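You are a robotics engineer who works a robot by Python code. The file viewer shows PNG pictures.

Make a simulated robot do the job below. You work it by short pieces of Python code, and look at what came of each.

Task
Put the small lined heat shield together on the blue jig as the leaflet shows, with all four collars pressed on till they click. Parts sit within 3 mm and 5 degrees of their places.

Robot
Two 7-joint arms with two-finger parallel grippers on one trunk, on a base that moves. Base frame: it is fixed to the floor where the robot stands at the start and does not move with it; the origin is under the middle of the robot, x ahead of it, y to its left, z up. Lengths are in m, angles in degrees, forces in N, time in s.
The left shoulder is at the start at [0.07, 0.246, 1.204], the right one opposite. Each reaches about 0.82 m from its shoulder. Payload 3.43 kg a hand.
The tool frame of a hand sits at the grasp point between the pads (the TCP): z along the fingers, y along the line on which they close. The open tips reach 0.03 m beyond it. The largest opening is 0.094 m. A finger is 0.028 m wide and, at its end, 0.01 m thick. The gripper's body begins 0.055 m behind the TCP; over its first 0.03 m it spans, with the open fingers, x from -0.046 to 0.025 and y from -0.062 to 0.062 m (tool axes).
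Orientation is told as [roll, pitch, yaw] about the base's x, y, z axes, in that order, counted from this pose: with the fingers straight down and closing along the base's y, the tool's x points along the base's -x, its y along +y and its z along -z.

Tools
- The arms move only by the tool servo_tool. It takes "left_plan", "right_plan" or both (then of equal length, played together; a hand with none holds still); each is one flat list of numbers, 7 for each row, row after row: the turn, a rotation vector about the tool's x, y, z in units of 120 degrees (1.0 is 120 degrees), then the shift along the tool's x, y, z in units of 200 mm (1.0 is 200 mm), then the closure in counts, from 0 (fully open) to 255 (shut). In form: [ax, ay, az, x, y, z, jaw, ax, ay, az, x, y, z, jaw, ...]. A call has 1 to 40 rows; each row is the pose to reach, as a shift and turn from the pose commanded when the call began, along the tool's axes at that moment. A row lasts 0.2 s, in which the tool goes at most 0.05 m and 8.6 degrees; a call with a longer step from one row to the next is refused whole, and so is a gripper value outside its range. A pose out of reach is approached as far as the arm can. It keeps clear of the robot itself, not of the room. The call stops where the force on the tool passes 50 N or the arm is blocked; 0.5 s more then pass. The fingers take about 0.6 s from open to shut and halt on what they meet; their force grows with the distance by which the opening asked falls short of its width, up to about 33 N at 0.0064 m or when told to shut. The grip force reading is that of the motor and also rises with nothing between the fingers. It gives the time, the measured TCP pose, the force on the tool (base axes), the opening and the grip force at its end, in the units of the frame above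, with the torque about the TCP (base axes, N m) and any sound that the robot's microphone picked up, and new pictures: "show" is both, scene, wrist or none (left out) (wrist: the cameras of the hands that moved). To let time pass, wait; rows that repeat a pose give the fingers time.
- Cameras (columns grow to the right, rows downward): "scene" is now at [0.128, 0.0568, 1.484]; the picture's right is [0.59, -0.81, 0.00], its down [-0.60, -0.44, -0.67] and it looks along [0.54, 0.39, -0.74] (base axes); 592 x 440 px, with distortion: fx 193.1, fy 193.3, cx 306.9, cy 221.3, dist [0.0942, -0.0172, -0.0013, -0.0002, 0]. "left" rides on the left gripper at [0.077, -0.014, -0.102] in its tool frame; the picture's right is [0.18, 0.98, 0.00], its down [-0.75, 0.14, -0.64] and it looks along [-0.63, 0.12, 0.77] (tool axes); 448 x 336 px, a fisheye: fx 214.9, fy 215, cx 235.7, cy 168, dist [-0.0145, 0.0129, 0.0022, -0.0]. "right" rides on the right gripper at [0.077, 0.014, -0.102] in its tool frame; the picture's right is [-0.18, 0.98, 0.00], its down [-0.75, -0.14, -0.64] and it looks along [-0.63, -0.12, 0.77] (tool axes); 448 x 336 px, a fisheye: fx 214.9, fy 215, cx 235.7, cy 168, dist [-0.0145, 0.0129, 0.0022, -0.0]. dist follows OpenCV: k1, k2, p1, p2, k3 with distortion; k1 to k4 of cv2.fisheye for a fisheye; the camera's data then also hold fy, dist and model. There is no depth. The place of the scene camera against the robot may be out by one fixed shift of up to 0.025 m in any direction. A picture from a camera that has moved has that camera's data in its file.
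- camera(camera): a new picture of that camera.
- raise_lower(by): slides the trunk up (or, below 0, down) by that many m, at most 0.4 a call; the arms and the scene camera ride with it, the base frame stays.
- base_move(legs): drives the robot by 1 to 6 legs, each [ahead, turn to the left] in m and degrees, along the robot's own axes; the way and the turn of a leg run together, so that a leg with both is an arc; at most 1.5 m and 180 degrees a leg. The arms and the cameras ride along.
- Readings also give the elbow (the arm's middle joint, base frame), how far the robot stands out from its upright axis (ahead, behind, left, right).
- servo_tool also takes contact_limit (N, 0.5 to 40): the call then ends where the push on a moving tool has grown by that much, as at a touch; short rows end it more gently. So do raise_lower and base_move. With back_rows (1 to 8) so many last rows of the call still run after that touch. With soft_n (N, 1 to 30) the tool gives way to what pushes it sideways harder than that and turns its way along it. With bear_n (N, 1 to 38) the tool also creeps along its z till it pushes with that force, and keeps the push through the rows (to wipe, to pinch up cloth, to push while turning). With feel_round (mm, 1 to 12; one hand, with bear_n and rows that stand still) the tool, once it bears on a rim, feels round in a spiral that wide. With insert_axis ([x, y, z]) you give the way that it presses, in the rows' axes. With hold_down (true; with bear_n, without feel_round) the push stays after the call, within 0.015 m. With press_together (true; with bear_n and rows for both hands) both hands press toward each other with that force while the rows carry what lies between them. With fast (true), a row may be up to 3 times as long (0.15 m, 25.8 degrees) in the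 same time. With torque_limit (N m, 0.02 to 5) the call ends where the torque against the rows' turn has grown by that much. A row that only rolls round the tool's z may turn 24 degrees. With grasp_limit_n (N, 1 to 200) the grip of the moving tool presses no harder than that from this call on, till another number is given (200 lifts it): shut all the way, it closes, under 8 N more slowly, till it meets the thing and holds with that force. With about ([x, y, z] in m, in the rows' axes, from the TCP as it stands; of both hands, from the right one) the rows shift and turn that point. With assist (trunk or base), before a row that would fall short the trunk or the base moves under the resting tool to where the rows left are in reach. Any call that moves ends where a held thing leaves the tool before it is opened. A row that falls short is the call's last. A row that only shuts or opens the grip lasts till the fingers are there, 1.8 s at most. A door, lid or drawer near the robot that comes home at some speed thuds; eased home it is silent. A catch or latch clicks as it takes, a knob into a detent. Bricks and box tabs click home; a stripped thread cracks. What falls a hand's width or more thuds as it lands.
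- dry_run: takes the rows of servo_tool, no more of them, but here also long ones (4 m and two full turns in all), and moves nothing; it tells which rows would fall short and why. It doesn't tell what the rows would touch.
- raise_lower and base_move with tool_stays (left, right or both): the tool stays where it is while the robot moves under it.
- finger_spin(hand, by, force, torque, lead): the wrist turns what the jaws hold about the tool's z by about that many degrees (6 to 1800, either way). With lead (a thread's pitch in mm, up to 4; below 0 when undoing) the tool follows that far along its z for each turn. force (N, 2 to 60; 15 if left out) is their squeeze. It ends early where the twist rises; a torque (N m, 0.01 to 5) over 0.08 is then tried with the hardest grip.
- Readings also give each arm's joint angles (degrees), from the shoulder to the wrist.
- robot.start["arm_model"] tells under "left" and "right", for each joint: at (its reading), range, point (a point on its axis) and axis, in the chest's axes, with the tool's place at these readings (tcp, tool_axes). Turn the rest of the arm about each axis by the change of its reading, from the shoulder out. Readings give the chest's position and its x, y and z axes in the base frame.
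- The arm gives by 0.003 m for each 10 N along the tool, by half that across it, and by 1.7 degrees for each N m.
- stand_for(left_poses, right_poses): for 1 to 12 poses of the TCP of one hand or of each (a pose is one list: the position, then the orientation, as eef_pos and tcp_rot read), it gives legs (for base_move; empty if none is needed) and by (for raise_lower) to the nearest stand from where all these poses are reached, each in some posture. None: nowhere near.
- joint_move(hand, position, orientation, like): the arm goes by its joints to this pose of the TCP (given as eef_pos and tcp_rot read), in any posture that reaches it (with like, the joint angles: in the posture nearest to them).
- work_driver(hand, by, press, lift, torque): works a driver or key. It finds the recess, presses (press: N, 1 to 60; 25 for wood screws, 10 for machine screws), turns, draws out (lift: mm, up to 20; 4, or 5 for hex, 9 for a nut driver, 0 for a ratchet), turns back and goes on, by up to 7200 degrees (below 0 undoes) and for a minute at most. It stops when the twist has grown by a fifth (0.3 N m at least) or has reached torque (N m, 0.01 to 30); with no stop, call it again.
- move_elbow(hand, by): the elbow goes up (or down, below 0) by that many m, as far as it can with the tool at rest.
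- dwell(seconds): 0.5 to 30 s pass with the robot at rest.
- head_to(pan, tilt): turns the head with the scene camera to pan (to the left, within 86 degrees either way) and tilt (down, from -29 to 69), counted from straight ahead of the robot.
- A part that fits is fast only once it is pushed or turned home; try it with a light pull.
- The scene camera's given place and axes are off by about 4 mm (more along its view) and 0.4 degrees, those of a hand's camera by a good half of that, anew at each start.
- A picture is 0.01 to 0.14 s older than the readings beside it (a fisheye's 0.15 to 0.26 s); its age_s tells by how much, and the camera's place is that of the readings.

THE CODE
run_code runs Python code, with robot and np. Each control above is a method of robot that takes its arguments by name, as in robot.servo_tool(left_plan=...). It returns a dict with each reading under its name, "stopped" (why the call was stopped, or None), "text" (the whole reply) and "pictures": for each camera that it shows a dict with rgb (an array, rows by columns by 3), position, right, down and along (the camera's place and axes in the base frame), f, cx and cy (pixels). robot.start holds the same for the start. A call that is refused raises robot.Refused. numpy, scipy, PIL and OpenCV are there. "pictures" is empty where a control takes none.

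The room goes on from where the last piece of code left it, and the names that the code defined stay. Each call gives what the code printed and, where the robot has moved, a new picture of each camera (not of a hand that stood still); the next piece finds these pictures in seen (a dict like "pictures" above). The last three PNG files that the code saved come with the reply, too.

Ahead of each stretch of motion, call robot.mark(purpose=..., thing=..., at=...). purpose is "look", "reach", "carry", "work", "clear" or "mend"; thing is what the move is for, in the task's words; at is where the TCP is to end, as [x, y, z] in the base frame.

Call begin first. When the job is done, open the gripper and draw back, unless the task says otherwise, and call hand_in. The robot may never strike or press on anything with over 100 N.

Request:
begin()

```text
The code runs in /workdir/runs/start0.
time_s: 0.0
left_eef_pos: [0.39, 0.4388, 1.1829]
left_tcp_rot: [0.0, 0.0, 0.1]
left_wrist_force: [0.4, 0.0, -0.5]
left_wrist_torque: [-0.03, 0.01, 0.02]
left_opening: 0.0942
left_gripper_force: 0.1
left_joint angles: [163.2, -12.8, -43.5, 109.7, 45.3, -80.4, -26.7]
left_elbow: [0.1749, 0.2039, 1.4732]
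right_eef_pos: [0.526, -0.0435, 1.1857]
right_tcp_rot: [0.0, 0.0, -0.1]
right_wrist_force: [-0.3, -0.3, 0.0]
right_wrist_torque: [-0.01, -0.01, -0.01]
right_opening: 0.0937
right_gripper_force: 0.1
right_joint angles: [138.0, 8.8, 49.7, 76.6, 114.6, 96.4, -164.0]
right_elbow: [0.2775, -0.2692, 1.4071]
trunk travel left (down, up): [-0.784, 0.056]
robot x, y, heading: [0.0009, -0.0047, 0.1]
stands out: [0.577, 0.272, 0.501, 0.345]
chest position: [0.0008, -0.0002, 1.2047]
chest axes: [[1.0, 0.0, -0.0001], [0.0, 1.0, -0.0001], [0.0001, 0.0001, 1.0]]
head pan, tilt: [36.1, 48.1]
at 0 s; pictures: scene, right, left
```

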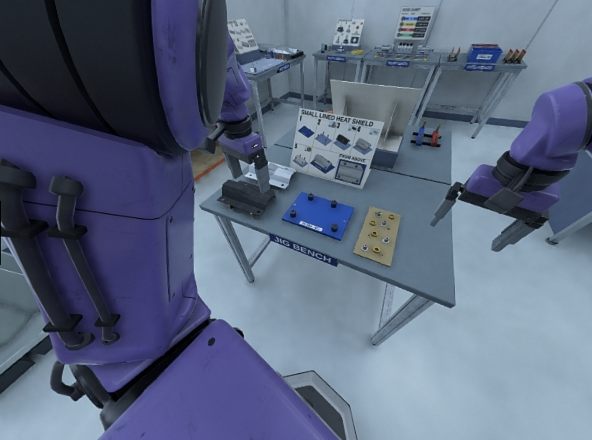

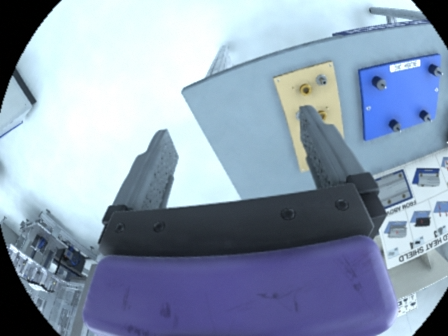

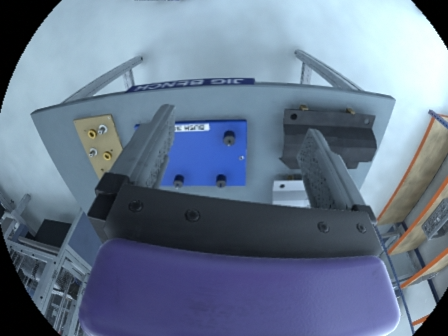

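```python
from PIL import Image
import cv2
print(robot.start.keys())
P=robot.start['pictures']
for k,v in P.items():
    print(k,{a:b for a,b in v.items() if a!='rgb'})
def crop(pic,box,s,name):
    im=Image.fromarray(pic['rgb']).crop(box)
    im=im.resize((im.width*s,im.height*s),Image.BICUBIC); im.save(name)
crop(P['scene'],(280,95,400,195),8,'a.png')
crop(P['scene'],(200,145,420,275),5,'b.png')
crop(P['right'],(260,30,448,280),4,'c.png')
print(robot.start['arm_model'])
```

```text
dict_keys(['stopped', 'text', 'time_s', 'left_eef_pos', 'left_tcp_rot', 'left_wrist_force', 'left_wrist_torque', 'left_opening', 'left_gripper_force', 'left_joint angles', 'left_elbow', 'right_eef_pos', 'right_tcp_rot', 'right_wrist_force', 'right_wrist_torque', 'right_opening', 'right_gripper_force', 'right_joint angles', 'right_elbow', 'trunk travel left (down, up)', 'robot x, y, heading', 'stands out', 'chest position', 'chest axes', 'head pan, tilt', 'pictures', 'arm_model'])
scene {'position': array([0.128 , 0.0568, 1.484 ]), 'right': array([ 0.5886, -0.8085,  0.    ]), 'down': array([-0.602 , -0.4383, -0.6675]), 'along': array([ 0.5396,  0.3929, -0.7446]), 'f': 193.1, 'cx': 306.9, 'cy': 221.3, 'fy': 193.3, 'dist': array([ 0.0942, -0.0172, -0.0013, -0.0002,  0.    ]), 'model': 'radial', 'age_s': 0.046}
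right {'position': array([ 0.4494, -0.0295,  1.2861]), 'right': array([0.1866, 0.9824, 0.0013]), 'down': array([ 0.7534, -0.1439,  0.6416]), 'along': array([ 0.6304, -0.1187, -0.7671]), 'f': 214.9, 'cx': 235.7, 'cy': 168.0, 'fy': 215.0, 'dist': array([-0.0145,  0.0129,  0.0022, -0.    ]), 'model': 'fisheye', 'age_s': 0.227}
left {'position': array([0.3124, 0.4241, 1.2838]), 'right': array([-1.843e-01,  9.829e-01, -6.000e-04]), 'down': array([0.7533, 0.1416, 0.6423]), 'along': array([ 0.6313,  0.1178, -0.7665]), 'f': 214.9, 'cx': 235.7, 'cy': 168.0, 'fy': 215.0, 'dist': array([-0.0145,  0.0129,  0.0022, -0.    ]), 'model': 'fisheye', 'age_s': 0.221}
{'left': {'at': [163.18, -12.83, -43.49, 109.7, 45.33, -80.43, -26.74], 'range': [[-66.0, 170.0], [-23.0, 147.0], [-147.0, 147.0], [2.0, 144.0], [-164.0, 164.0], [-164.0, 164.0], [-172.0, 172.0]], 'point': [[0.0698, 0.177, 0.0001], [0.0698, 0.2462, 0.0001], [0.0943, 0.2269, 0.0812], [0.1734, 0.2017, 0.2685], [0.2529, 0.2779, 0.2538], [0.3895, 0.4386, 0.1687], [0.3895, 0.4386, 0.1137]], 'axis': [[0.0, -1.0, -0.0001], [-0.9573, 0.0, 0.2892], [-0.282, 0.2222, -0.9333], [-0.6122, 0.7074, 0.3534], [-0.6004, -0.7066, 0.3744], [0.3892, -0.7736, 0.5001], [-0.0003, -0.0003, 1.0]], 'slides': [False, False, False, False, False, False, False], 'tcp': [0.3895, 0.4386, -0.0213], 'tool_axes': [[-1.0, 0.0002, -0.0003], [0.0002, 1.0, 0.0003], [0.0003, 0.0003, -1.0]]}, 'right': {'at': [138.02, 8.75, 49.72, 76.58, 114.56, 96.39, -164.04], 'range': [[-66.0, 170.0], [-23.0, 147.0], [-147.0, 147.0], [2.0, 144.0], [-164.0, 164.0], [-164.0, 164.0], [-172.0, 172.0]], 'point': [[0.0698, -0.1772, 0.0001], [0.0698, -0.2464, 0.0001], [0.1272, -0.2596, 0.0639], [0.2778, -0.2681, 0.2026], [0.3675, -0.203, 0.2084], [0.5259, -0.0442, 0.1706], [0.5259, -0.0441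, 0.1156]], 'axis': [[0.0, -1.0, -0.0001], [0.7435, 0.0001, -0.6687], [0.6609, -0.1522, 0.7348], [-0.5015, 0.6389, 0.5834], [0.6964, 0.6982, -0.166], [-0.2365, 0.8336, -0.4991], [-0.0001, 0.0012, -1.0]], 'slides': [False, False, False, False, False, False, False], 'tcp': [0.5259, -0.0439, -0.0194], 'tool_axes': [[-1.0, 0.002, 0.0001], [0.002, 1.0, 0.0012], [-0.0001, 0.0012, -1.0]]}}
at 0 s; pictures: a.png, b.png, c.png
```

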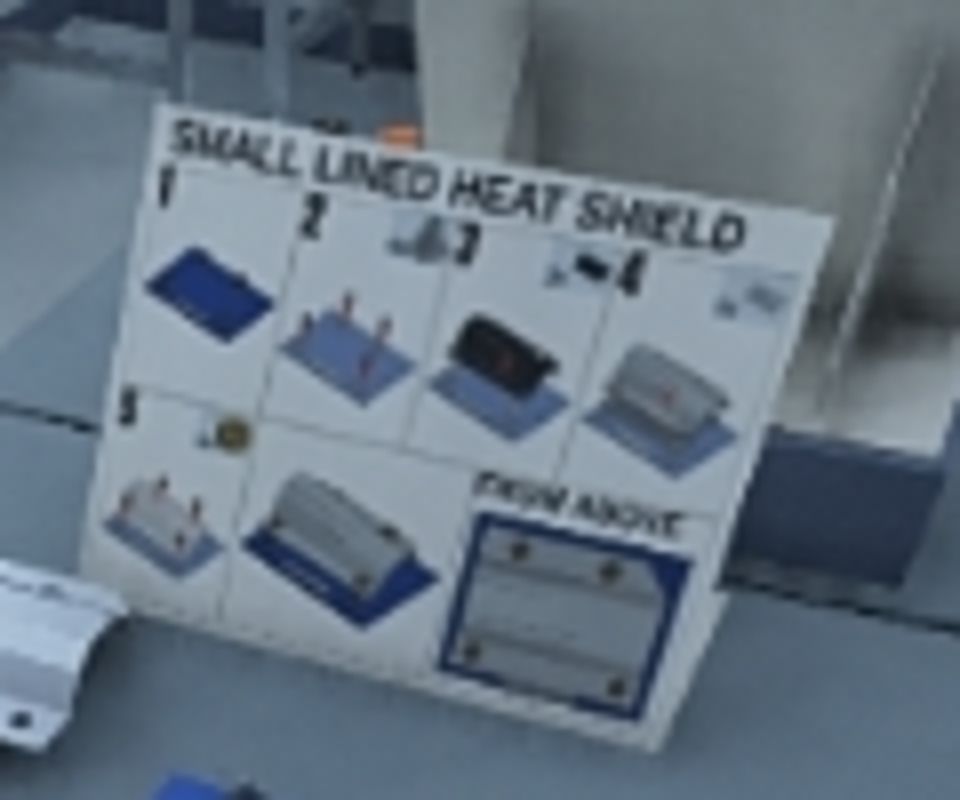

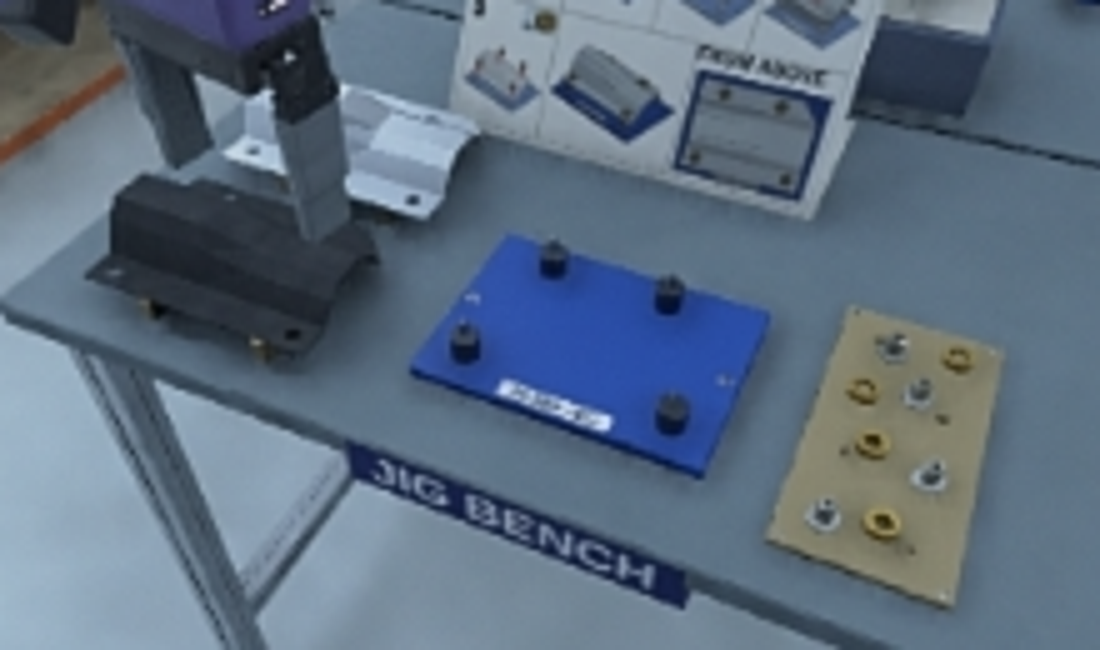

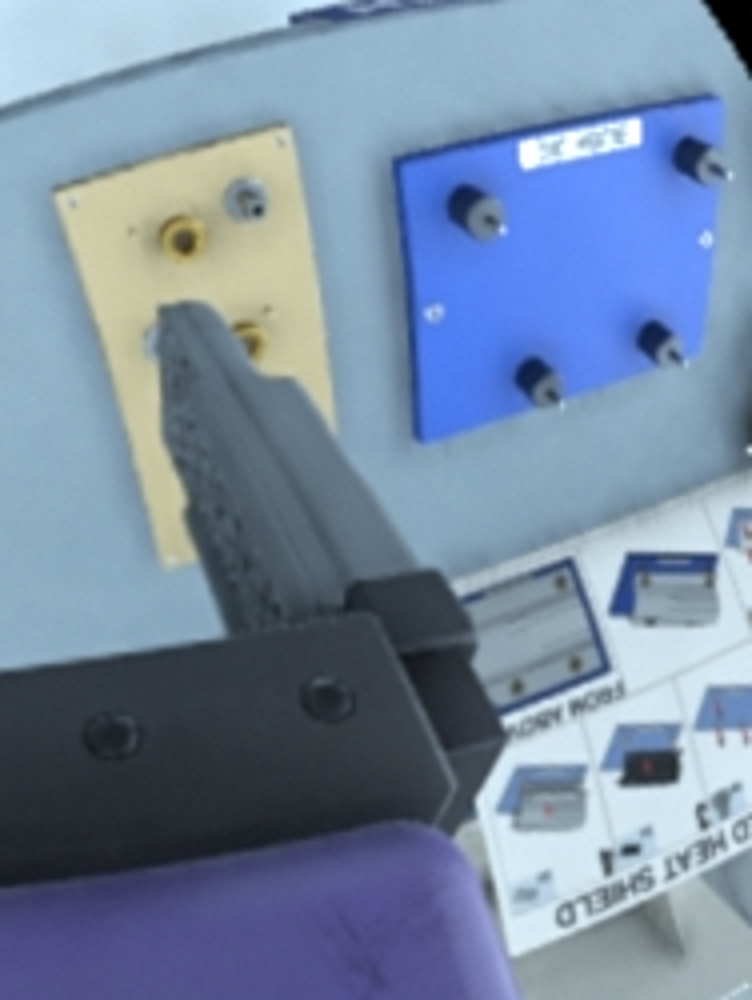

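```python
from scipy.spatial.transform import Rotation as Rot
from scipy.optimize import least_squares
def K(p): return np.array([[p['f'],0,p['cx']],[0,p.get('fy',p['f']),p['cy']],[0,0,1.]])
def Rc(p):
    M=np.array([p['right'],p['down'],p['along']]).T
    u,s,vt=np.linalg.svd(M); return u@vt
def ray(p,uv):
    a=np.array(uv,float).reshape(-1,1,2)
    if p['model']=='fisheye': n=cv2.fisheye.undistortPoints(a,K(p),np.array(p['dist'],float))
    else: n=cv2.undistortPointsIter(a,K(p),np.array(p['dist'],float),None,None,(3,100,1e-9))
    n=n.reshape(-1,2); d=np.c_[n,np.ones(len(n))]@Rc(p).T
    d/=np.linalg.norm(d,axis=1)[:,None]
    return d[0] if np.ndim(uv)==1 else d
def proj(p,X):
    Y=(np.array(X,float).reshape(-1,3)-p['position'])@Rc(p)
    if p['model']=='fisheye':
        r=np.hypot(Y[:,0],Y[:,1]); th=np.arctan2(r,Y[:,2]); k=p['dist']
        td=th*(1+k[0]*th**2+k[1]*th**4+k[2]*th**6+k[3]*th**8)
        o=np.c_[p['f']*td*Y[:,0]/(r+1e-12)+p['cx'],p['fy']*td*Y[:,1]/(r+1e-12)+p['cy']]
    else: o=cv2.projectPoints(Y,np.zeros(3),np.zeros(3),K(p),np.array(p['dist'],float))[0].reshape(-1,2)
    return o[0] if np.ndim(X)==1 else o
def onz(p,uv,z):
    d=ray(p,uv); o=p['position']
    return o+d*((z-o[2])/d[...,2])[...,None] if d.ndim>1 else o+d*(z-o[2])/d[2]
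def tri(obs):
    A=np.zeros((3,3));b=np.zeros(3)
    for p,uv in obs:
        d=ray(p,uv);M=np.eye(3)-np.outer(d,d);A+=M;b+=M@p['position']
    X=np.linalg.solve(A,b)
    return X,[np.round(proj(p,X)-uv,1) for p,uv in obs]
def avg(cam,n=8):
    ims=[]
    for i in range(n):
        p=robot.camera(camera=cam)['pictures'][cam]; ims.append(p['rgb'].astype(float))
    p=dict(p); p['rgb']=np.clip(np.mean(ims,0).round(),0,255).astype(np.uint8); return p
from PIL import ImageDraw
def zoom(pic,box,s,name,pts=None,grid=10,gamma=1.0,lines=None):
    a=pic['rgb']
    if gamma!=1: a=(255*(a/255.)**gamma).astype(np.uint8)
    im=Image.fromarray(a).crop(box)
    im=im.resize((im.width*s,im.height*s),Image.BICUBIC); d=ImageDraw.Draw(im)
    T=lambda u,v:((u-box[0]+.5)*s,(v-box[1]+.5)*s)
    if grid:
        for u in range(-(-box[0]//grid)*grid,box[2],grid):
            x=T(u,0)[0]; d.line([x,0,x,8],fill='red'); d.text((x+2,8),str(u),fill='red')
            for v in range(-(-box[1]//grid)*grid,box[3],grid):
                y=T(0,v)[1]; d.rectangle([x-.5,y-.5,x+.5,y+.5],fill='red')
        for v in range(-(-box[1]//grid)*grid,box[3],grid):
            y=T(0,v)[1]; d.line([0,y,8,y],fill='red'); d.text((10,y-5),str(v),fill='red')
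    if pts is not None:
        for u,v in pts:
            x,y=T(u,v); d.ellipse([x-2,y-2,x+2,y+2],outline='lime')
    if lines is not None:
        for L in lines: d.line([T(*q) for q in L],fill='lime')
    if name: im.save(name)
    return im
S0=avg('scene');R0=avg('right');L0=avg('left')
print(np.abs(S0['rgb'].astype(float)-P['scene']['rgb']).mean())
zoom(S0,(275,180,410,275),8,'a.png')
zoom(R0,(265,45,448,180),6,'b.png')
zoom(L0,(65,95,260,205),6,'c.png')
print(robot.camera(camera='scene')['text'])
```

```text
0.608832411957412
taken
at 0 s; pictures: a.png, b.png, c.png
```

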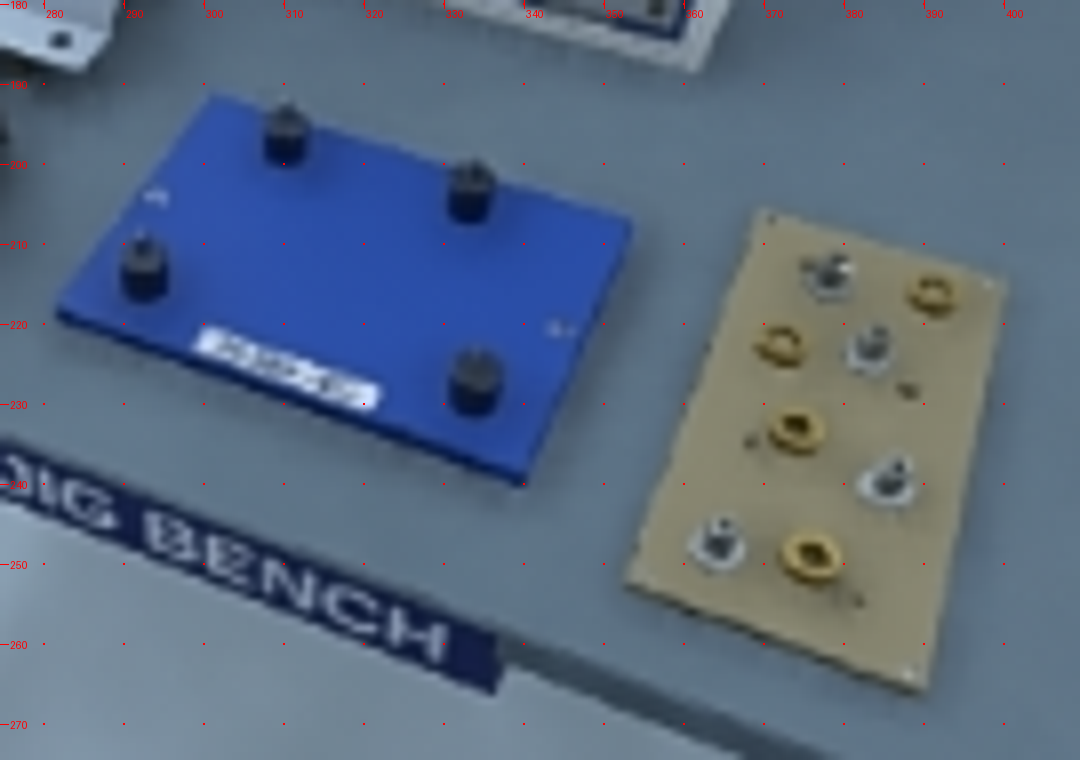

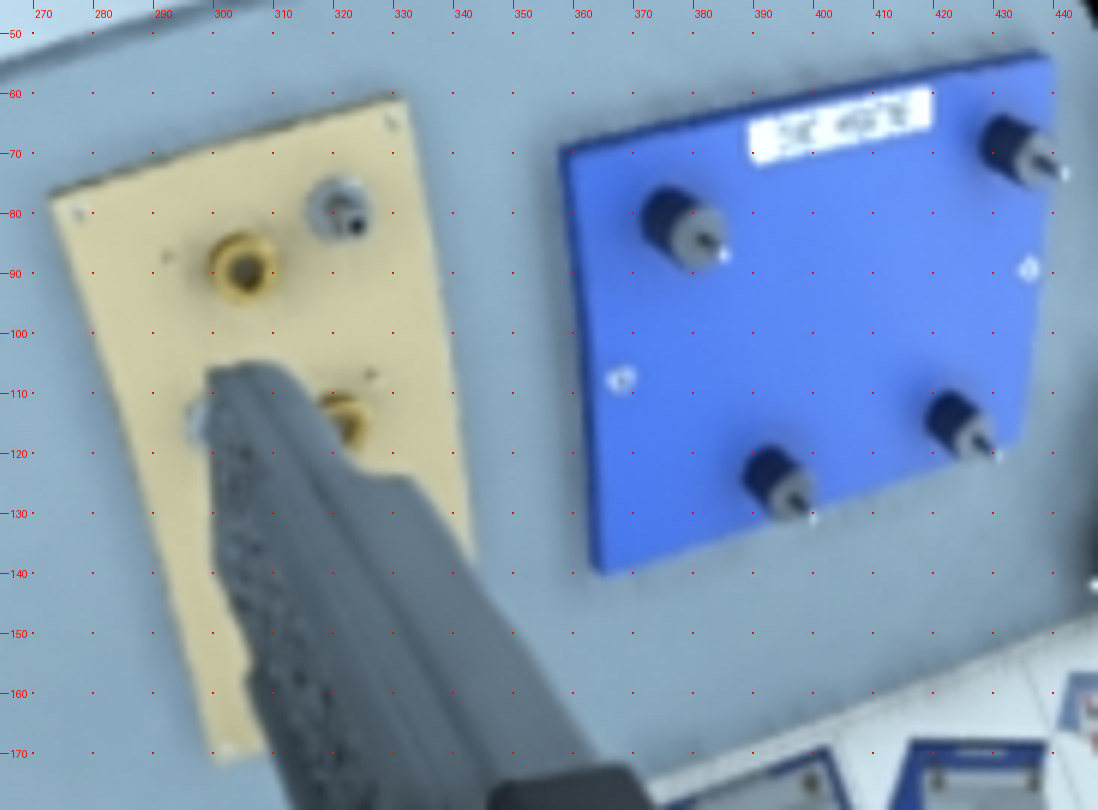

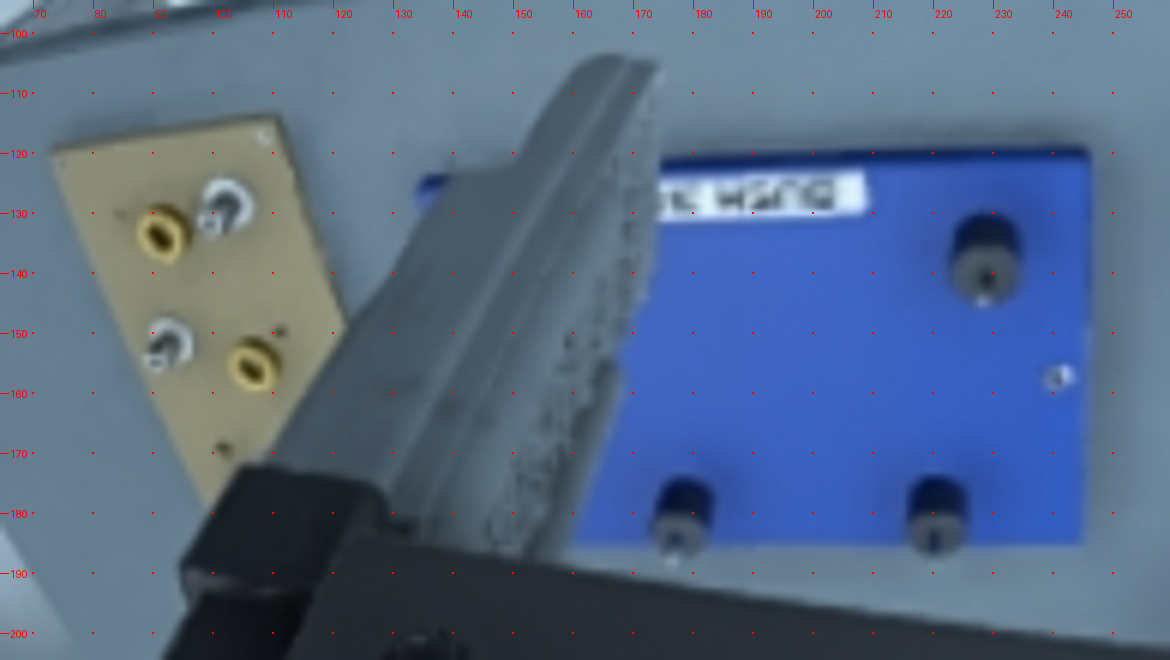

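```python
pts={
'jig_nearleft':[(S0,(281.3,218)),(R0,(439.8,54.8)),(L0,(246.2,121))],
'jig_farleft':[(S0,(301.2,191.2)),(R0,(434.8,118)),(L0,(245,185))],
'jig_nearright':[(S0,(340.2,239)),(R0,(359.3,70.3))],
'jig_farright':[(S0,(353.5,207)),(R0,(365,140.5))],
'screwL':[(S0,(294,204)),(R0,(436,89.3)),(L0,(241,157.2))],
'pinNL_tip':[(R0,(442,73.3)),(L0,(228.5,144.5))],
'pinNL_base':[(S0,(292.3,211.5)),(R0,(437,71.3)),(L0,(228.8,140))],
'pinFR_tip':[(R0,(400,130.8)),(L0,(176.8,187.6))],
'pinFR_base':[(S0,(333.4,202.4)),(R0,(396,127)),(L0,(177.7,183.4))],
'pinFL_base':[(S0,(310.2,195)),(R0,(426.6,117.5)),(L0,(220.4,183.4))],
'brdNL':[(S0,(352.6,251.6)),(R0,(332,61)),(L0,(110.5,114))],
'brdNR':[(S0,(390.3,265.6)),(R0,(273,77.3)),(L0,(72.8,120))],
'sl0':[(S0,(364,247.7)),(R0,(321,79.4)),(L0,(102,128.8))],
'co0':[(S0,(376,248.6)),(R0,(305.6,89.8)),(L0,(91.3,134))],
}
for k,o in pts.items():
    X,e=tri(o); print(k,X.round(4),e)
    if len(o)==3:
        X,e=tri(o[1:]); print('   hands',X.round(4),e,(proj(S0,X)-o[0][1]).round(1))
zoom(L0,(260,85,400,215),8,'a.png',gamma=.7)
zoom(S0,(200,150,305,228),10,'b.png',gamma=.7)
```

```text
jig_nearleft [0.5285 0.4881 0.8574] [array([-0. ,  0.6]), array([ 0.3, -0.2]), array([0. , 1.2])]
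   hands [0.5281 0.4883 0.8554] [array([-0.2, -0.5]), array([0.1, 0.7])] [-0.1  0.9]
jig_farleft [0.7222 0.5265 0.8591] [array([-0.3,  0.9]), array([0.2, 0.4]), array([-0.2,  1.1])]
   hands [0.7214 0.527  0.8566] [array([-0.1, -0.3]), array([0. , 0.3])] [-0.4  1.3]
jig_nearright [0.5785 0.2205 0.8624] [array([0.1, 0.4]), array([0.6, 0.5])]
jig_farright [0.7723 0.2613 0.8621] [array([0. , 0.7]), array([0.7, 0.9])]
screwL [0.6279 0.4962 0.8602] [array([-0.1,  0.8]), array([0.4, 0.3]), array([-0. ,  1.1])]
   hands [0.6274 0.4964 0.8576] [array([-0.1, -0.2]), array([0. , 0.3])] [-0.2  1.3]
pinNL_tip [0.5667 0.4559 0.9005] [array([-0. , -0.1]), array([0. , 0.1])]
pinNL_base [0.5682 0.4562 0.8839] [array([-0.1,  0.7]), array([0.5, 0.2]), array([-0.,  1.])]
   hands [0.5677 0.4562 0.8817] [array([-0.1, -0.2]), array([0. , 0.3])] [-0.1  1.1]
pinFR_tip [0.7255 0.3441 0.8976] [array([-0.1, -0.1]), array([0. , 0.2])]
pinFR_base [0.7259 0.3432 0.8818] [array([-0.1,  0.6]), array([0.4, 0.7]), array([-0.1,  0.2])]
   hands [0.7255 0.343  0.8803] [array([0.1, 0.2]), array([-0. , -0.3])] [-0.2  0.9]
pinFL_base [0.7033 0.4567 0.8834] [array([-0.1,  0.8]), array([0.4, 0.5]), array([0. , 0.7])]
   hands [0.7028 0.4564 0.8814] [array([-0., -0.]), array([0., 0.])] [-0.1  1.1]
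brdNL [0.5574 0.1562 0.8537] [array([-0.4,  0.9]), array([0.4, 0.3]), array([-0.4,  1.2])]
   hands [0.5565 0.156  0.851 ] [array([-0.2, -0.4]), array([0.1, 0.3])] [-0.6  1.5]
brdNR [0.583  0.024  0.8546] [array([-0.8,  0.8]), array([0.2, 1. ]), array([-0.5,  0.6])]
   hands [0.5821 0.0242 0.8521] [array([0.1, 0.2]), array([-0. , -0.2])] [-1.1  1.3]
sl0 [0.5964 0.1278 0.8601] [array([-0. ,  0.6]), array([0.8, 0.7]), array([-0.2,  0.1])]
   hands [0.5962 0.1271 0.8582] [array([0.2, 0.4]), array([-0.1, -0.3])] [0. 1.]
co0 [0.6153 0.0903 0.864 ] [array([-0.3,  0.7]), array([0.5, 0.6]), array([-0.3,  0.5])]
   hands [0.6148 0.0899 0.8618] [array([0. , 0.1]), array([-0. , -0.1])] [-0.4  1.2]
at 0 s; pictures: a.png, b.png
```

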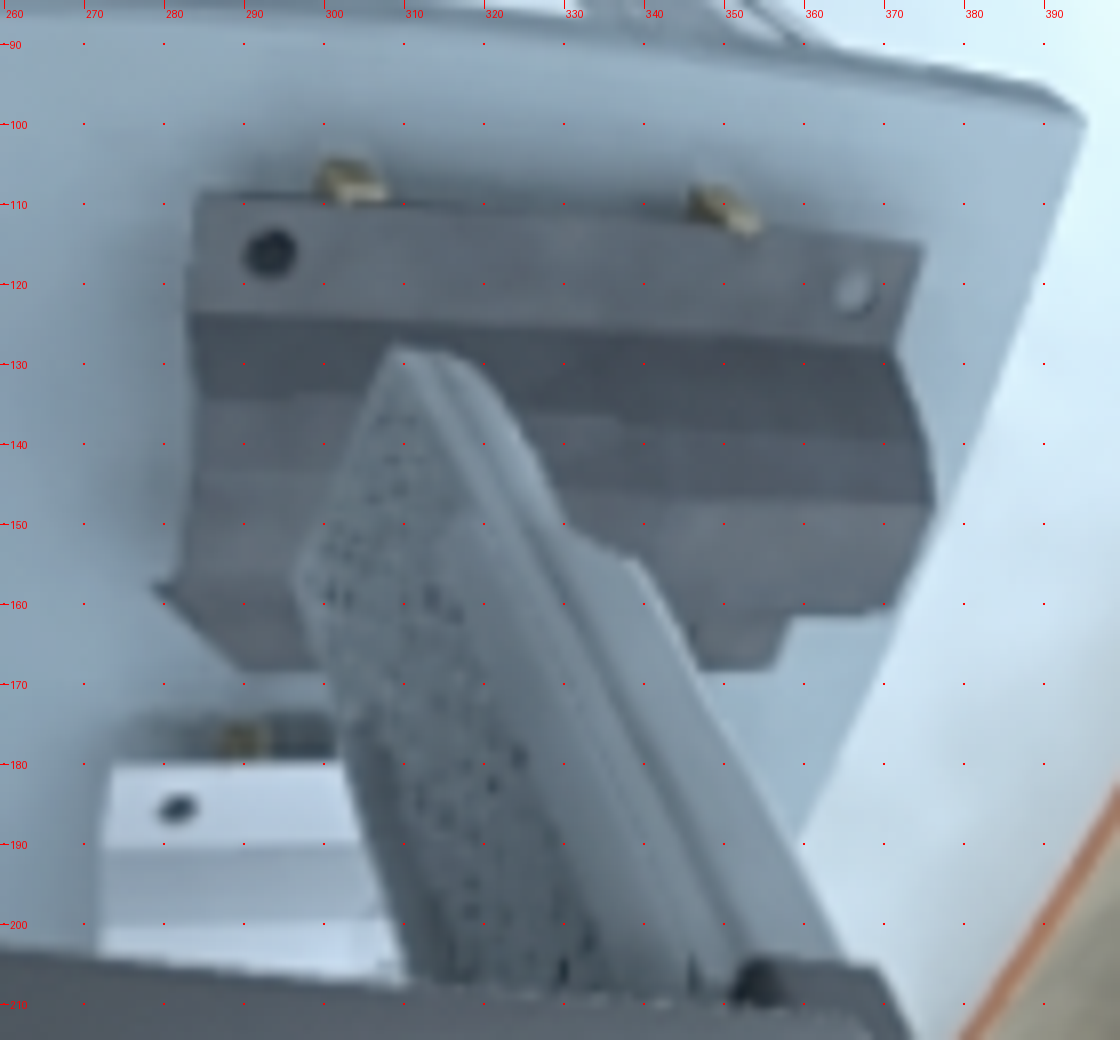

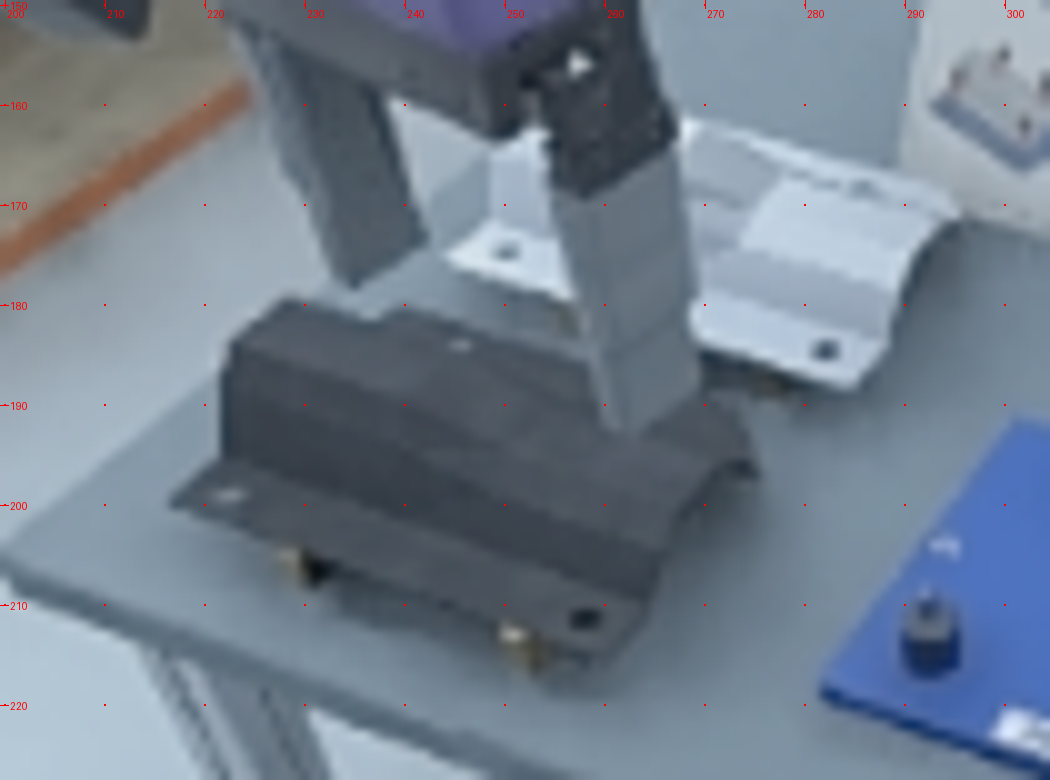

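```python
# correct the scene camera from hand-camera points
Xs=[];Us=[]
for k,o in pts.items():
    if len(o)==3: Xs.append(tri(o[1:])[0]);Us.append(o[0][1])
Xs=np.array(Xs);Us=np.array(Us)
def adj(p,d):
    q=dict(p); Rm=Rc(p); q['position']=p['position']+Rm@d[:3]; Rn=Rm@Rot.from_rotvec(d[3:6]).as_matrix()
    q['right'],q['down'],q['along']=Rn.T; return q
r=least_squares(lambda d:np.r_[(proj(adj(S0,d),Xs)-Us).ravel()/.4,d[:3]/.008,d[3:]/.007],np.zeros(6)); dS=r.x;print(dS)
S0c=adj(S0,dS)
lin={'cNR':((258.8,215.8),(284.3,108.6)),'cNL':((216.3,200),(375,115)),'hNR':((258,211.2),(293.3,116)),'hNL':((222.4,199),(366,120.5)),
'f_L':((221.7,195.3),(371,128)),'f_R':((264,209.5),(282.8,123.5)),'c2L':((222.7,183.7),(376.5,147.5)),'c3L':((228.3,179.2),(371,160.5)),'farR':((275.7,196.8),(278.3,158)),
'peg1':((251,213),(305.5,108.2)),'peg2':((228.6,205),(353,112.3)),
'sh_cNR':((285.3,188.3),(273.6,180)),'sh_hNR':((282,184.4),(281.6,185.5))}
a=np.radians(11.3); B=Rot.from_euler('z',a).as_matrix()
for k,(s,l) in lin.items():
    X,e=tri([(S0c,s),(L0,l)]); print(k,X.round(4),(X@B).round(4),e)
for k,o in pts.items():
    o=[(S0c if p is S0 else p,u) for p,u in o]
    X,e=tri(o); print(k,X.round(4),(X@B).round(4))
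for n,u in dict(leafBL=(290,169),leafBR=(361.6,188.6)).items():
    X=onz(S0c,u,.848);print(n,X.round(3),(X@B).round(3))
for n,u in dict(s0=(364,247.7),s1=(385.4,239.8),s2=(383,223.5),s3=(378,214.2),c0=(376,248.6),c1=(374,233),c2=(372,222.3),c3=(391,216.2)).items():
    X=onz(S0c,u,.856 if n[0]=='s' else .861);print(n,X.round(3),(X@B).round(3))
def ortho(p,z,xr,yr,res=.0005,Bm=B):
    xs=np.arange(xr[1],xr[0],-res); ys=np.arange(yr[1],yr[0],-res)
    G=np.stack(np.meshgrid(xs,ys,indexing='ij'),-1); G=np.concatenate([G,np.full(G.shape[:2]+(1,),z)],-1)
    uv=proj(p,G.reshape(-1,3)@Bm.T).reshape(G.shape[0],G.shape[1],2).astype(np.float32)
    return cv2.remap(p['rgb'],uv[...,0],uv[...,1],cv2.INTER_CUBIC)
Image.fromarray(ortho(S0c,.86,(.5,1.25),(-.35,.85),.001)).save('a.png')
zoom(R0,(370,145,448,275),8,'b.png',grid=0).rotate(180).save('b.png')
```

```text
[-0.00034161  0.00380992  0.00287536 -0.00126972 -0.00070128  0.0012255 ]
cNR [0.4672 0.5557 0.8802] [0.567  0.4534 0.8802] [array([ 0.4, -0.3]), array([ 0.5, -0.8])]
cNL [0.4238 0.7802 0.8794] [0.5685 0.682  0.8794] [array([-0.,  0.]), array([-0.,  0.])]
hNR [0.4827 0.58   0.8786] [0.587  0.4742 0.8786] [array([-0.2,  0.1]), array([-0.2,  0.3])]
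hNL [0.4429 0.7595 0.883 ] [0.5831 0.658  0.883 ] [array([ 0.2, -0. ]), array([ 0.3, -0.2])]
f_L [0.4595 0.7891 0.8781] [0.6052 0.6837 0.8781] [array([ 0., -0.]), array([ 0., -0.])]
f_R [0.5017 0.5607 0.8853] [0.6019 0.4515 0.8853] [array([-0.1,  0.1]), array([-0.1,  0.2])]
c2L [0.4833 0.7874 0.9302] [0.6282 0.6774 0.9302] [array([-0.3,  0. ]), array([-0.4,  0.3])]
c3L [0.5225 0.798  0.9272] [0.6687 0.6801 0.9272] [array([-0.1,  0.1]), array([-0.2,  0.2])]
farR [0.5975 0.581  0.8792] [0.6997 0.4526 0.8792] [array([-0.2,  0.2]), array([-0.1,  0.5])]
peg1 [0.4618 0.6038 0.8702] [0.5712 0.5016 0.8702] [array([-0.2,  0.1]), array([-0.3,  0.4])]
peg2 [0.44   0.7242 0.8674] [0.5734 0.624  0.8674] [array([-0.2,  0. ]), array([-0.3,  0.2])]
sh_cNR [0.6839 0.5977 0.8642] [0.7877 0.4521 0.8642] [array([-0.2,  0.4]), array([-0.2,  0.9])]
sh_hNR [0.6881 0.6209 0.876 ] [0.7965 0.474  0.876 ] [array([-0.1,  0.3]), array([-0.1,  0.5])]
jig_nearleft [0.5281 0.4884 0.8551] [0.6135 0.3754 0.8551]
jig_farleft [0.7217 0.5265 0.857 ] [0.8109 0.3749 0.857 ]
jig_nearright [0.579  0.2221 0.856 ] [0.6113 0.1044 0.856 ]
jig_farright [0.7739 0.2629 0.8562] [0.8104 0.1061 0.8562]
screwL [0.6275 0.4963 0.858 ] [0.7126 0.3638 0.858 ]
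pinNL_tip [0.5667 0.4559 0.9005] [0.6451 0.336  0.9005]
pinNL_base [0.5677 0.4563 0.8817] [0.6461 0.3362 0.8817]
pinFR_tip [0.7255 0.3441 0.8976] [0.7788 0.1953 0.8976]
pinFR_base [0.7253 0.343  0.8798] [0.7785 0.1943 0.8798]
pinFL_base [0.7027 0.4566 0.8814] [0.7785 0.31   0.8814]
brdNL [0.5567 0.156  0.8515] [0.5765 0.0439 0.8515]
brdNR [0.5824 0.0237 0.8522] [ 0.5758 -0.0909  0.8522]
sl0 [0.5958 0.1276 0.8579] [0.6092 0.0084 0.8579]
co0 [0.6147 0.0901 0.8617] [ 0.6204 -0.0321  0.8617]
leafBL [0.851 0.703 0.848] [0.972 0.523 0.848]
leafBR [0.928 0.295 0.848] [0.967 0.107 0.848]
s0 [0.596 0.129 0.856] [0.61  0.009 0.856]
s1 [0.68  0.078 0.856] [ 0.682 -0.057  0.856]
s2 [0.756 0.117 0.856] [ 0.764 -0.033  0.856]
s3 [0.796 0.155 0.856] [ 0.811 -0.003  0.856]
c0 [0.615 0.09  0.861] [ 0.621 -0.032  0.861]
c1 [0.681 0.126 0.861] [ 0.693 -0.01   0.861]
c2 [0.731 0.156 0.861] [0.747 0.01  0.861]
c3 [0.811 0.105 0.861] [ 0.816 -0.055  0.861]
at 0 s; pictures: a.png, b.png
```

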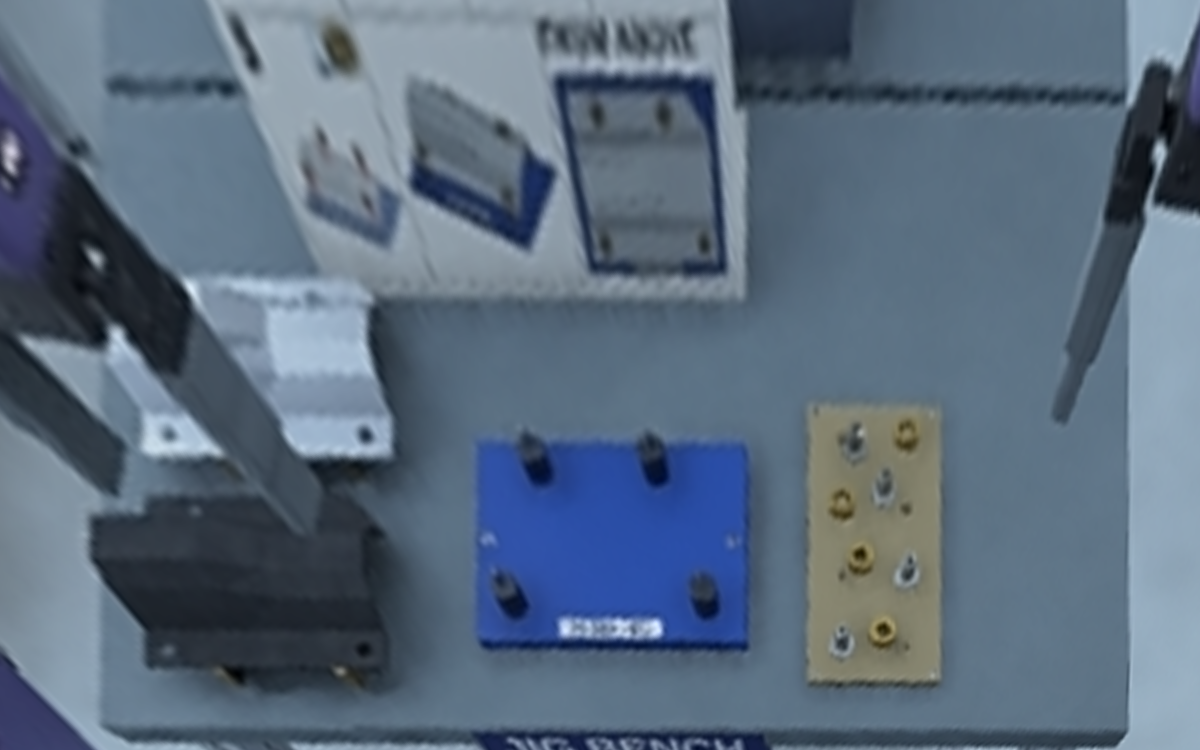

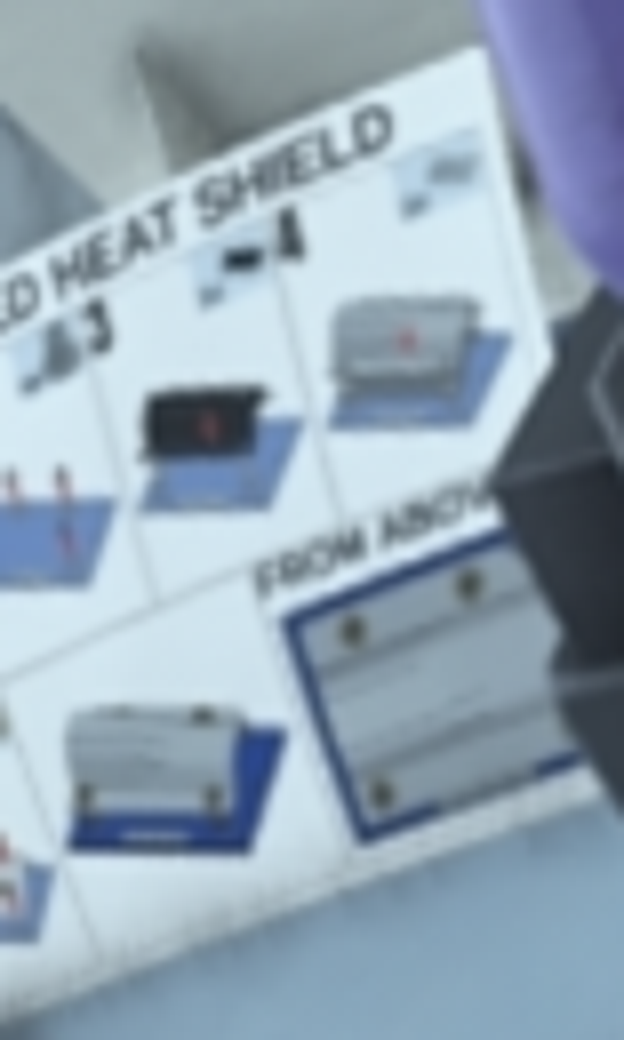

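```python
RH=np.diag([-1.,1,-1])
def Rt(rpy): return Rot.from_euler('xyz',rpy,degrees=True).as_matrix()@RH
def rpy(Rm): return Rot.from_matrix(Rm@RH.T).as_euler('xyz',degrees=True)
AM=robot.start['arm_model']
def fk(h,q,allp=False):
    m=AM[h]; Rm=np.eye(3); t=np.zeros(3); ps=[]
    for i in range(7):
        ax=np.array(m['axis'][i]);ax/=np.linalg.norm(ax); pt=np.array(m['point'][i])
        ps.append(Rm@pt+t)
        Ri=Rot.from_rotvec(ax*np.radians(q[i]-m['at'][i])).as_matrix()
        t=t+Rm@(pt-Ri@pt); Rm=Rm@Ri
    o=(Rm@np.array(m['tcp'])+t, Rm@np.array(m['tool_axes']).T)
    return o+(ps,) if allp else o
def ik(h,p,Rm,q0,w=2e-5):
    rg=np.array(AM[h]['range'])
    def f(q):
        a,b=fk(h,q); return np.r_[a-p,.2*Rot.from_matrix(b@Rm.T).as_rotvec(),w*(q-q0)]
    r=least_squares(f,np.clip(q0,rg[:,0]+3.1,rg[:,1]-3.1),bounds=(rg[:,0]+3,rg[:,1]-3))
    return r.x,np.linalg.norm(r.fun[:6])
W=lambda u,v,z:B@np.array([u,v,z])
rp=[(.61,.009,.885),(.816,-.055,.885),(.811,-.003,.885),(.646,.336,.915),(.7785,.31,.915),(.646,.149,.915),(.7785,.31,1.0)]
lp=[(.652,.567,.925),(.865,.567,.925),(.865,.567,1.0),(.712,.242,.925),(.712,.242,1.0)]
for yr,yl in [(0,-90),(0,90),(180,-90)]:
    print(robot.stand_for(left_poses=[list(W(*p))+[0,0,11.3+yl] for p in lp],right_poses=[list(W(*p))+[0,0,11.3+yr] for p in rp])['text'])
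st=np.array([.23,.29,1.2047])
for h,ps,yaws in (('right',rp,(0,-90,-180)),('left',lp,(-90,90))):
  for y in yaws:
    q=np.array(AM[h]['at'])
    for yy in np.linspace(0,y,5): q,e=ik(h,np.array(ps[0])-st,Rt([0,0,yy]),q)
    for p in ps:
        q,e=ik(h,np.array(p)-st,Rt([0,0,y]),q); print(h,y,p,q.round(0),round(e,4),(fk(h,q,1)[2][3]+st).round(2))
```

```text
legs: [[0.0, 59.0], [0.4373, 0.0], [0.0, -44.0]]
by: 0.0
legs: [[0.0, 59.0], [0.4373, 0.0], [0.0, -44.0]]
by: 0.0
legs: [[0.0, 59.0], [0.4373, 0.0], [0.0, -44.0]]
by: 0.0
right 0 (0.61, 0.009, 0.885) [ 132.   51.   16.  126.   77.   53. -136.] 0.0 [ 0.46 -0.18  1.31]
right 0 (0.816, -0.055, 0.885) [ 105.   42.   43.   78.   90.   65. -169.] 0.0175 [ 0.53 -0.14  1.24]
right 0 (0.811, -0.003, 0.885) [ 102.   39.   47.   77.   90.   69. -169.] 0.0033 [ 0.54 -0.12  1.24]
right 0 (0.646, 0.336, 0.915) [ 104.    5.   61.   96.   82.   72. -116.] 0.0 [0.59 0.04 1.26]
right 0 (0.7785, 0.31, 0.915) [  97.    2.   60.   66.   88.   79. -144.] 0.0 [0.59 0.06 1.23]
right 0 (0.646, 0.149, 0.915) [ 111.   38.   51.  118.   74.   70. -127.] 0.0 [ 0.53 -0.12  1.27]
right 0 (0.7785, 0.31, 1.0) [ 106.    4.   64.   69.   88.   88. -148.] 0.0 [0.58 0.05 1.27]
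right -90 (0.61, 0.009, 0.885) [127.  59.  23. 126.  69.  62. -49.] 0.0 [ 0.44 -0.2   1.28]
right -90 (0.816, -0.055, 0.885) [103.  41.  44.  72.  95.  69. -89.] 0.0 [ 0.53 -0.13  1.24]
right -90 (0.811, -0.003, 0.885) [104.  37.  44.  76.  94.  68. -81.] 0.0 [ 0.54 -0.11  1.24]
right -90 (0.646, 0.336, 0.915) [106.   4.  58.  96.  87.  69. -26.] 0.0 [0.58 0.05 1.27]
right -90 (0.7785, 0.31, 0.915) [ 99.   1.  57.  66.  92.  77. -54.] 0.0 [0.59 0.07 1.23]
right -90 (0.646, 0.149, 0.915) [114.  36.  47. 118.  77.  67. -36.] 0.0 [ 0.53 -0.11  1.29]
right -90 (0.7785, 0.31, 1.0) [107.   3.  62.  69.  92.  86. -58.] 0.0 [0.58 0.05 1.28]
right -180 (0.61, 0.009, 0.885) [120.  66.  33. 126.  63.  70.  38.] 0.0 [ 0.43 -0.21  1.25]
right -180 (0.816, -0.055, 0.885) [100.  43.  51.  72.  88.  73.   1.] 0.0 [ 0.53 -0.14  1.22]
right -180 (0.811, -0.003, 0.885) [100.  40.  51.  76.  87.  72.   9.] 0.0 [ 0.54 -0.12  1.23]
right -180 (0.646, 0.336, 0.915) [101.   7.  64.  96.  78.  76.  63.] 0.0 [0.59 0.04 1.25]
right -180 (0.7785, 0.31, 0.915) [95.  3. 63. 66. 83. 81. 35.] 0.0 [0.59 0.06 1.22]
right -180 (0.646, 0.149, 0.915) [107.  41.  55. 118.  70.  74.  52.] 0.0 [ 0.53 -0.13  1.26]
right -180 (0.7785, 0.31, 1.0) [104.   5.  68.  69.  84.  90.  32.] 0.0 [0.59 0.04 1.26]
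left -90 (0.652, 0.567, 0.925) [ 141.   -5.   -7.  120.   29.  -27. -106.] 0.0 [0.5  0.52 1.41]
left -90 (0.865, 0.567, 0.925) [112.  -3. -11.  59.  31. -64. -82.] 0.0 [0.58 0.53 1.29]
left -90 (0.865, 0.567, 1.0) [121.  -3. -11.  62.  32. -71. -79.] 0.0 [0.56 0.53 1.33]
left -90 (0.712, 0.242, 0.925) [124. -20.  30.  81.  -7. -52. -29.] 0.0 [0.53 0.42 1.33]
left -90 (0.712, 0.242, 1.0) [134. -16.  35.  83.  -3. -60. -27.] 0.0 [0.51 0.44 1.38]
left 90 (0.652, 0.567, 0.925) [138. -20. -15. 120.  62. -37.  53.] 0.0 [0.5  0.44 1.39]
left 90 (0.865, 0.567, 0.925) [109. -12. -27.  59.  54. -68.  90.] 0.0 [0.58 0.49 1.27]
left 90 (0.865, 0.567, 1.0) [118. -13. -27.  62.  54. -75.  93.] 0.0 [0.56 0.49 1.32]
left 90 (0.712, 0.242, 0.925) [125. -20.  30.  81.  -7. -52. 151.] 0.0 [0.53 0.42 1.34]
left 90 (0.712, 0.242, 1.0) [134. -16.  35.  83.  -3. -60. 153.] 0.0 [0.51 0.44 1.38]
at 0 s; pictures: scene
```

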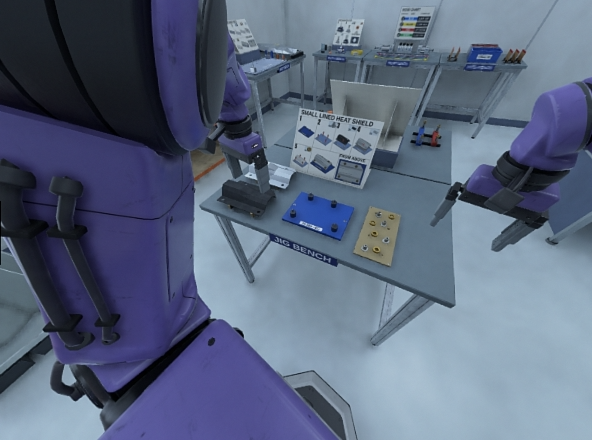

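```python
zoom(S0,(0,140,460,440),3,'a.png',grid=50,gamma=.7)
for u in [(315,372),(350,405),(282,378)]:
    print([onz(S0c,u,z).round(2) for z in (.1,.25,.4)])
for u in [(251,282),(373,345),(5,385),(50,345)]:
    X=onz(S0c,u,0);print(X.round(2),(X@B).round(2))
for st in ([.27,.27,1.2047],[.28,.25,1.2047]):
  st=np.array(st)
  for h,ps,yaws in (('right',rp,(0,)),('left',lp,(-90,))):
   for y in yaws:
    q=np.array(AM[h]['at'])
    for yy in np.linspace(0,y,5): q,e=ik(h,np.array(ps[0])-st,Rt([0,0,yy]),q)
    for p in ps:
        q,e=ik(h,np.array(p)-st,Rt([0,0,y]),q); print(h,y,p,q.round(0),round(e,4),(fk(h,q,1)[2][3]+st).round(2))
```

```text
[array([0.25, 0.09, 0.1 ]), array([0.24, 0.09, 0.25]), array([0.22, 0.09, 0.4 ])]
[array([ 0.25, -0.12,  0.1 ]), array([ 0.24, -0.1 ,  0.25]), array([ 0.23, -0.08,  0.4 ])]
[array([0.13, 0.22, 0.1 ]), array([0.13, 0.21, 0.25]), array([0.13, 0.19, 0.4 ])]
[0.41 0.82 0.  ] [0.56 0.72 0.  ]
[ 0.59 -0.13  0.  ] [ 0.55 -0.24  0.  ]
[-0.74  1.46  0.  ] [-0.44  1.58  0.  ]
[-0.55  1.51  0.  ] [-0.24  1.59  0.  ]
right 0 (0.61, 0.009, 0.885) [ 132.   55.   17.  134.   67.   56. -128.] 0.0 [ 0.49 -0.21  1.3 ]
right 0 (0.816, -0.055, 0.885) [ 109.   45.   40.   85.   91.   66. -169.] 0.0002 [ 0.55 -0.17  1.25]
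right 0 (0.811, -0.003, 0.885) [ 108.   40.   42.   88.   90.   65. -161.] 0.0 [ 0.57 -0.15  1.26]
right 0 (0.646, 0.336, 0.915) [ 107.    0.   60.  100.   85.   69. -108.] 0.0 [0.62 0.05 1.27]
right 0 (0.7785, 0.31, 0.915) [ 101.    1.   58.   75.   90.   75. -135.] 0.0 [0.63 0.04 1.24]
right 0 (0.646, 0.149, 0.915) [ 115.   34.   47.  124.   75.   65. -116.] 0.0 [ 0.58 -0.12  1.29]
right 0 (0.7785, 0.31, 1.0) [ 109.    4.   63.   78.   91.   84. -139.] 0.0 [0.62 0.03 1.29]
left -90 (0.652, 0.567, 0.925) [ 145.    1.   -9.  128.   21.  -21. -108.] 0.0 [0.53 0.52 1.42]
left -90 (0.865, 0.567, 0.925) [120.  -1.  -9.  74.  26. -55. -88.] 0.0 [0.61 0.52 1.32]
left -90 (0.865, 0.567, 1.0) [129.  -1. -10.  76.  27. -63. -84.] 0.0 [0.58 0.52 1.36]
left -90 (0.712, 0.242, 0.925) [132. -20.  30.  94.  -6. -43. -31.] 0.0 [0.56 0.4  1.36]
left -90 (0.712, 0.242, 1.0) [141. -15.  35.  96.  -2. -53. -29.] 0.0 [0.53 0.43 1.4 ]
right 0 (0.61, 0.009, 0.885) [ 128.   54.   21.  136.   64.   58. -123.] 0.0 [ 0.51 -0.22  1.3 ]
right 0 (0.816, -0.055, 0.885) [ 110.   44.   39.   89.   91.   64. -165.] 0.0 [ 0.57 -0.18  1.26]
right 0 (0.811, -0.003, 0.885) [ 109.   39.   41.   91.   90.   64. -157.] 0.0 [ 0.58 -0.16  1.26]
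right 0 (0.646, 0.336, 0.915) [ 107.   -3.   60.   98.   87.   68. -106.] 0.0 [0.63 0.05 1.27]
right 0 (0.7785, 0.31, 0.915) [ 101.   -2.   58.   73.   91.   75. -134.] 0.0 [0.64 0.04 1.25]
right 0 (0.646, 0.149, 0.915) [ 115.   30.   48.  125.   76.   64. -112.] 0.0 [ 0.6  -0.12  1.3 ]
right 0 (0.7785, 0.31, 1.0) [ 109.    1.   64.   77.   92.   84. -137.] 0.0 [0.63 0.03 1.29]
left -90 (0.652, 0.567, 0.925) [ 146.    4.  -12.  129.   16.  -19. -108.] 0.0 [0.54 0.52 1.43]
left -90 (0.865, 0.567, 0.925) [121.   3.  -9.  76.  23. -53. -89.] 0.0 [0.61 0.51 1.33]
left -90 (0.865, 0.567, 1.0) [131.   2. -10.  79.  24. -61. -86.] 0.0 [0.59 0.51 1.37]
left -90 (0.712, 0.242, 0.925) [135. -20.  28.  99.  -2. -39. -36.] 0.0 [0.56 0.38 1.38]
left -90 (0.712, 0.242, 1.0) [145. -15.  33. 101.   1. -49. -34.] 0.0 [0.53 0.41 1.42]
at 0 s; pictures: a.png
```

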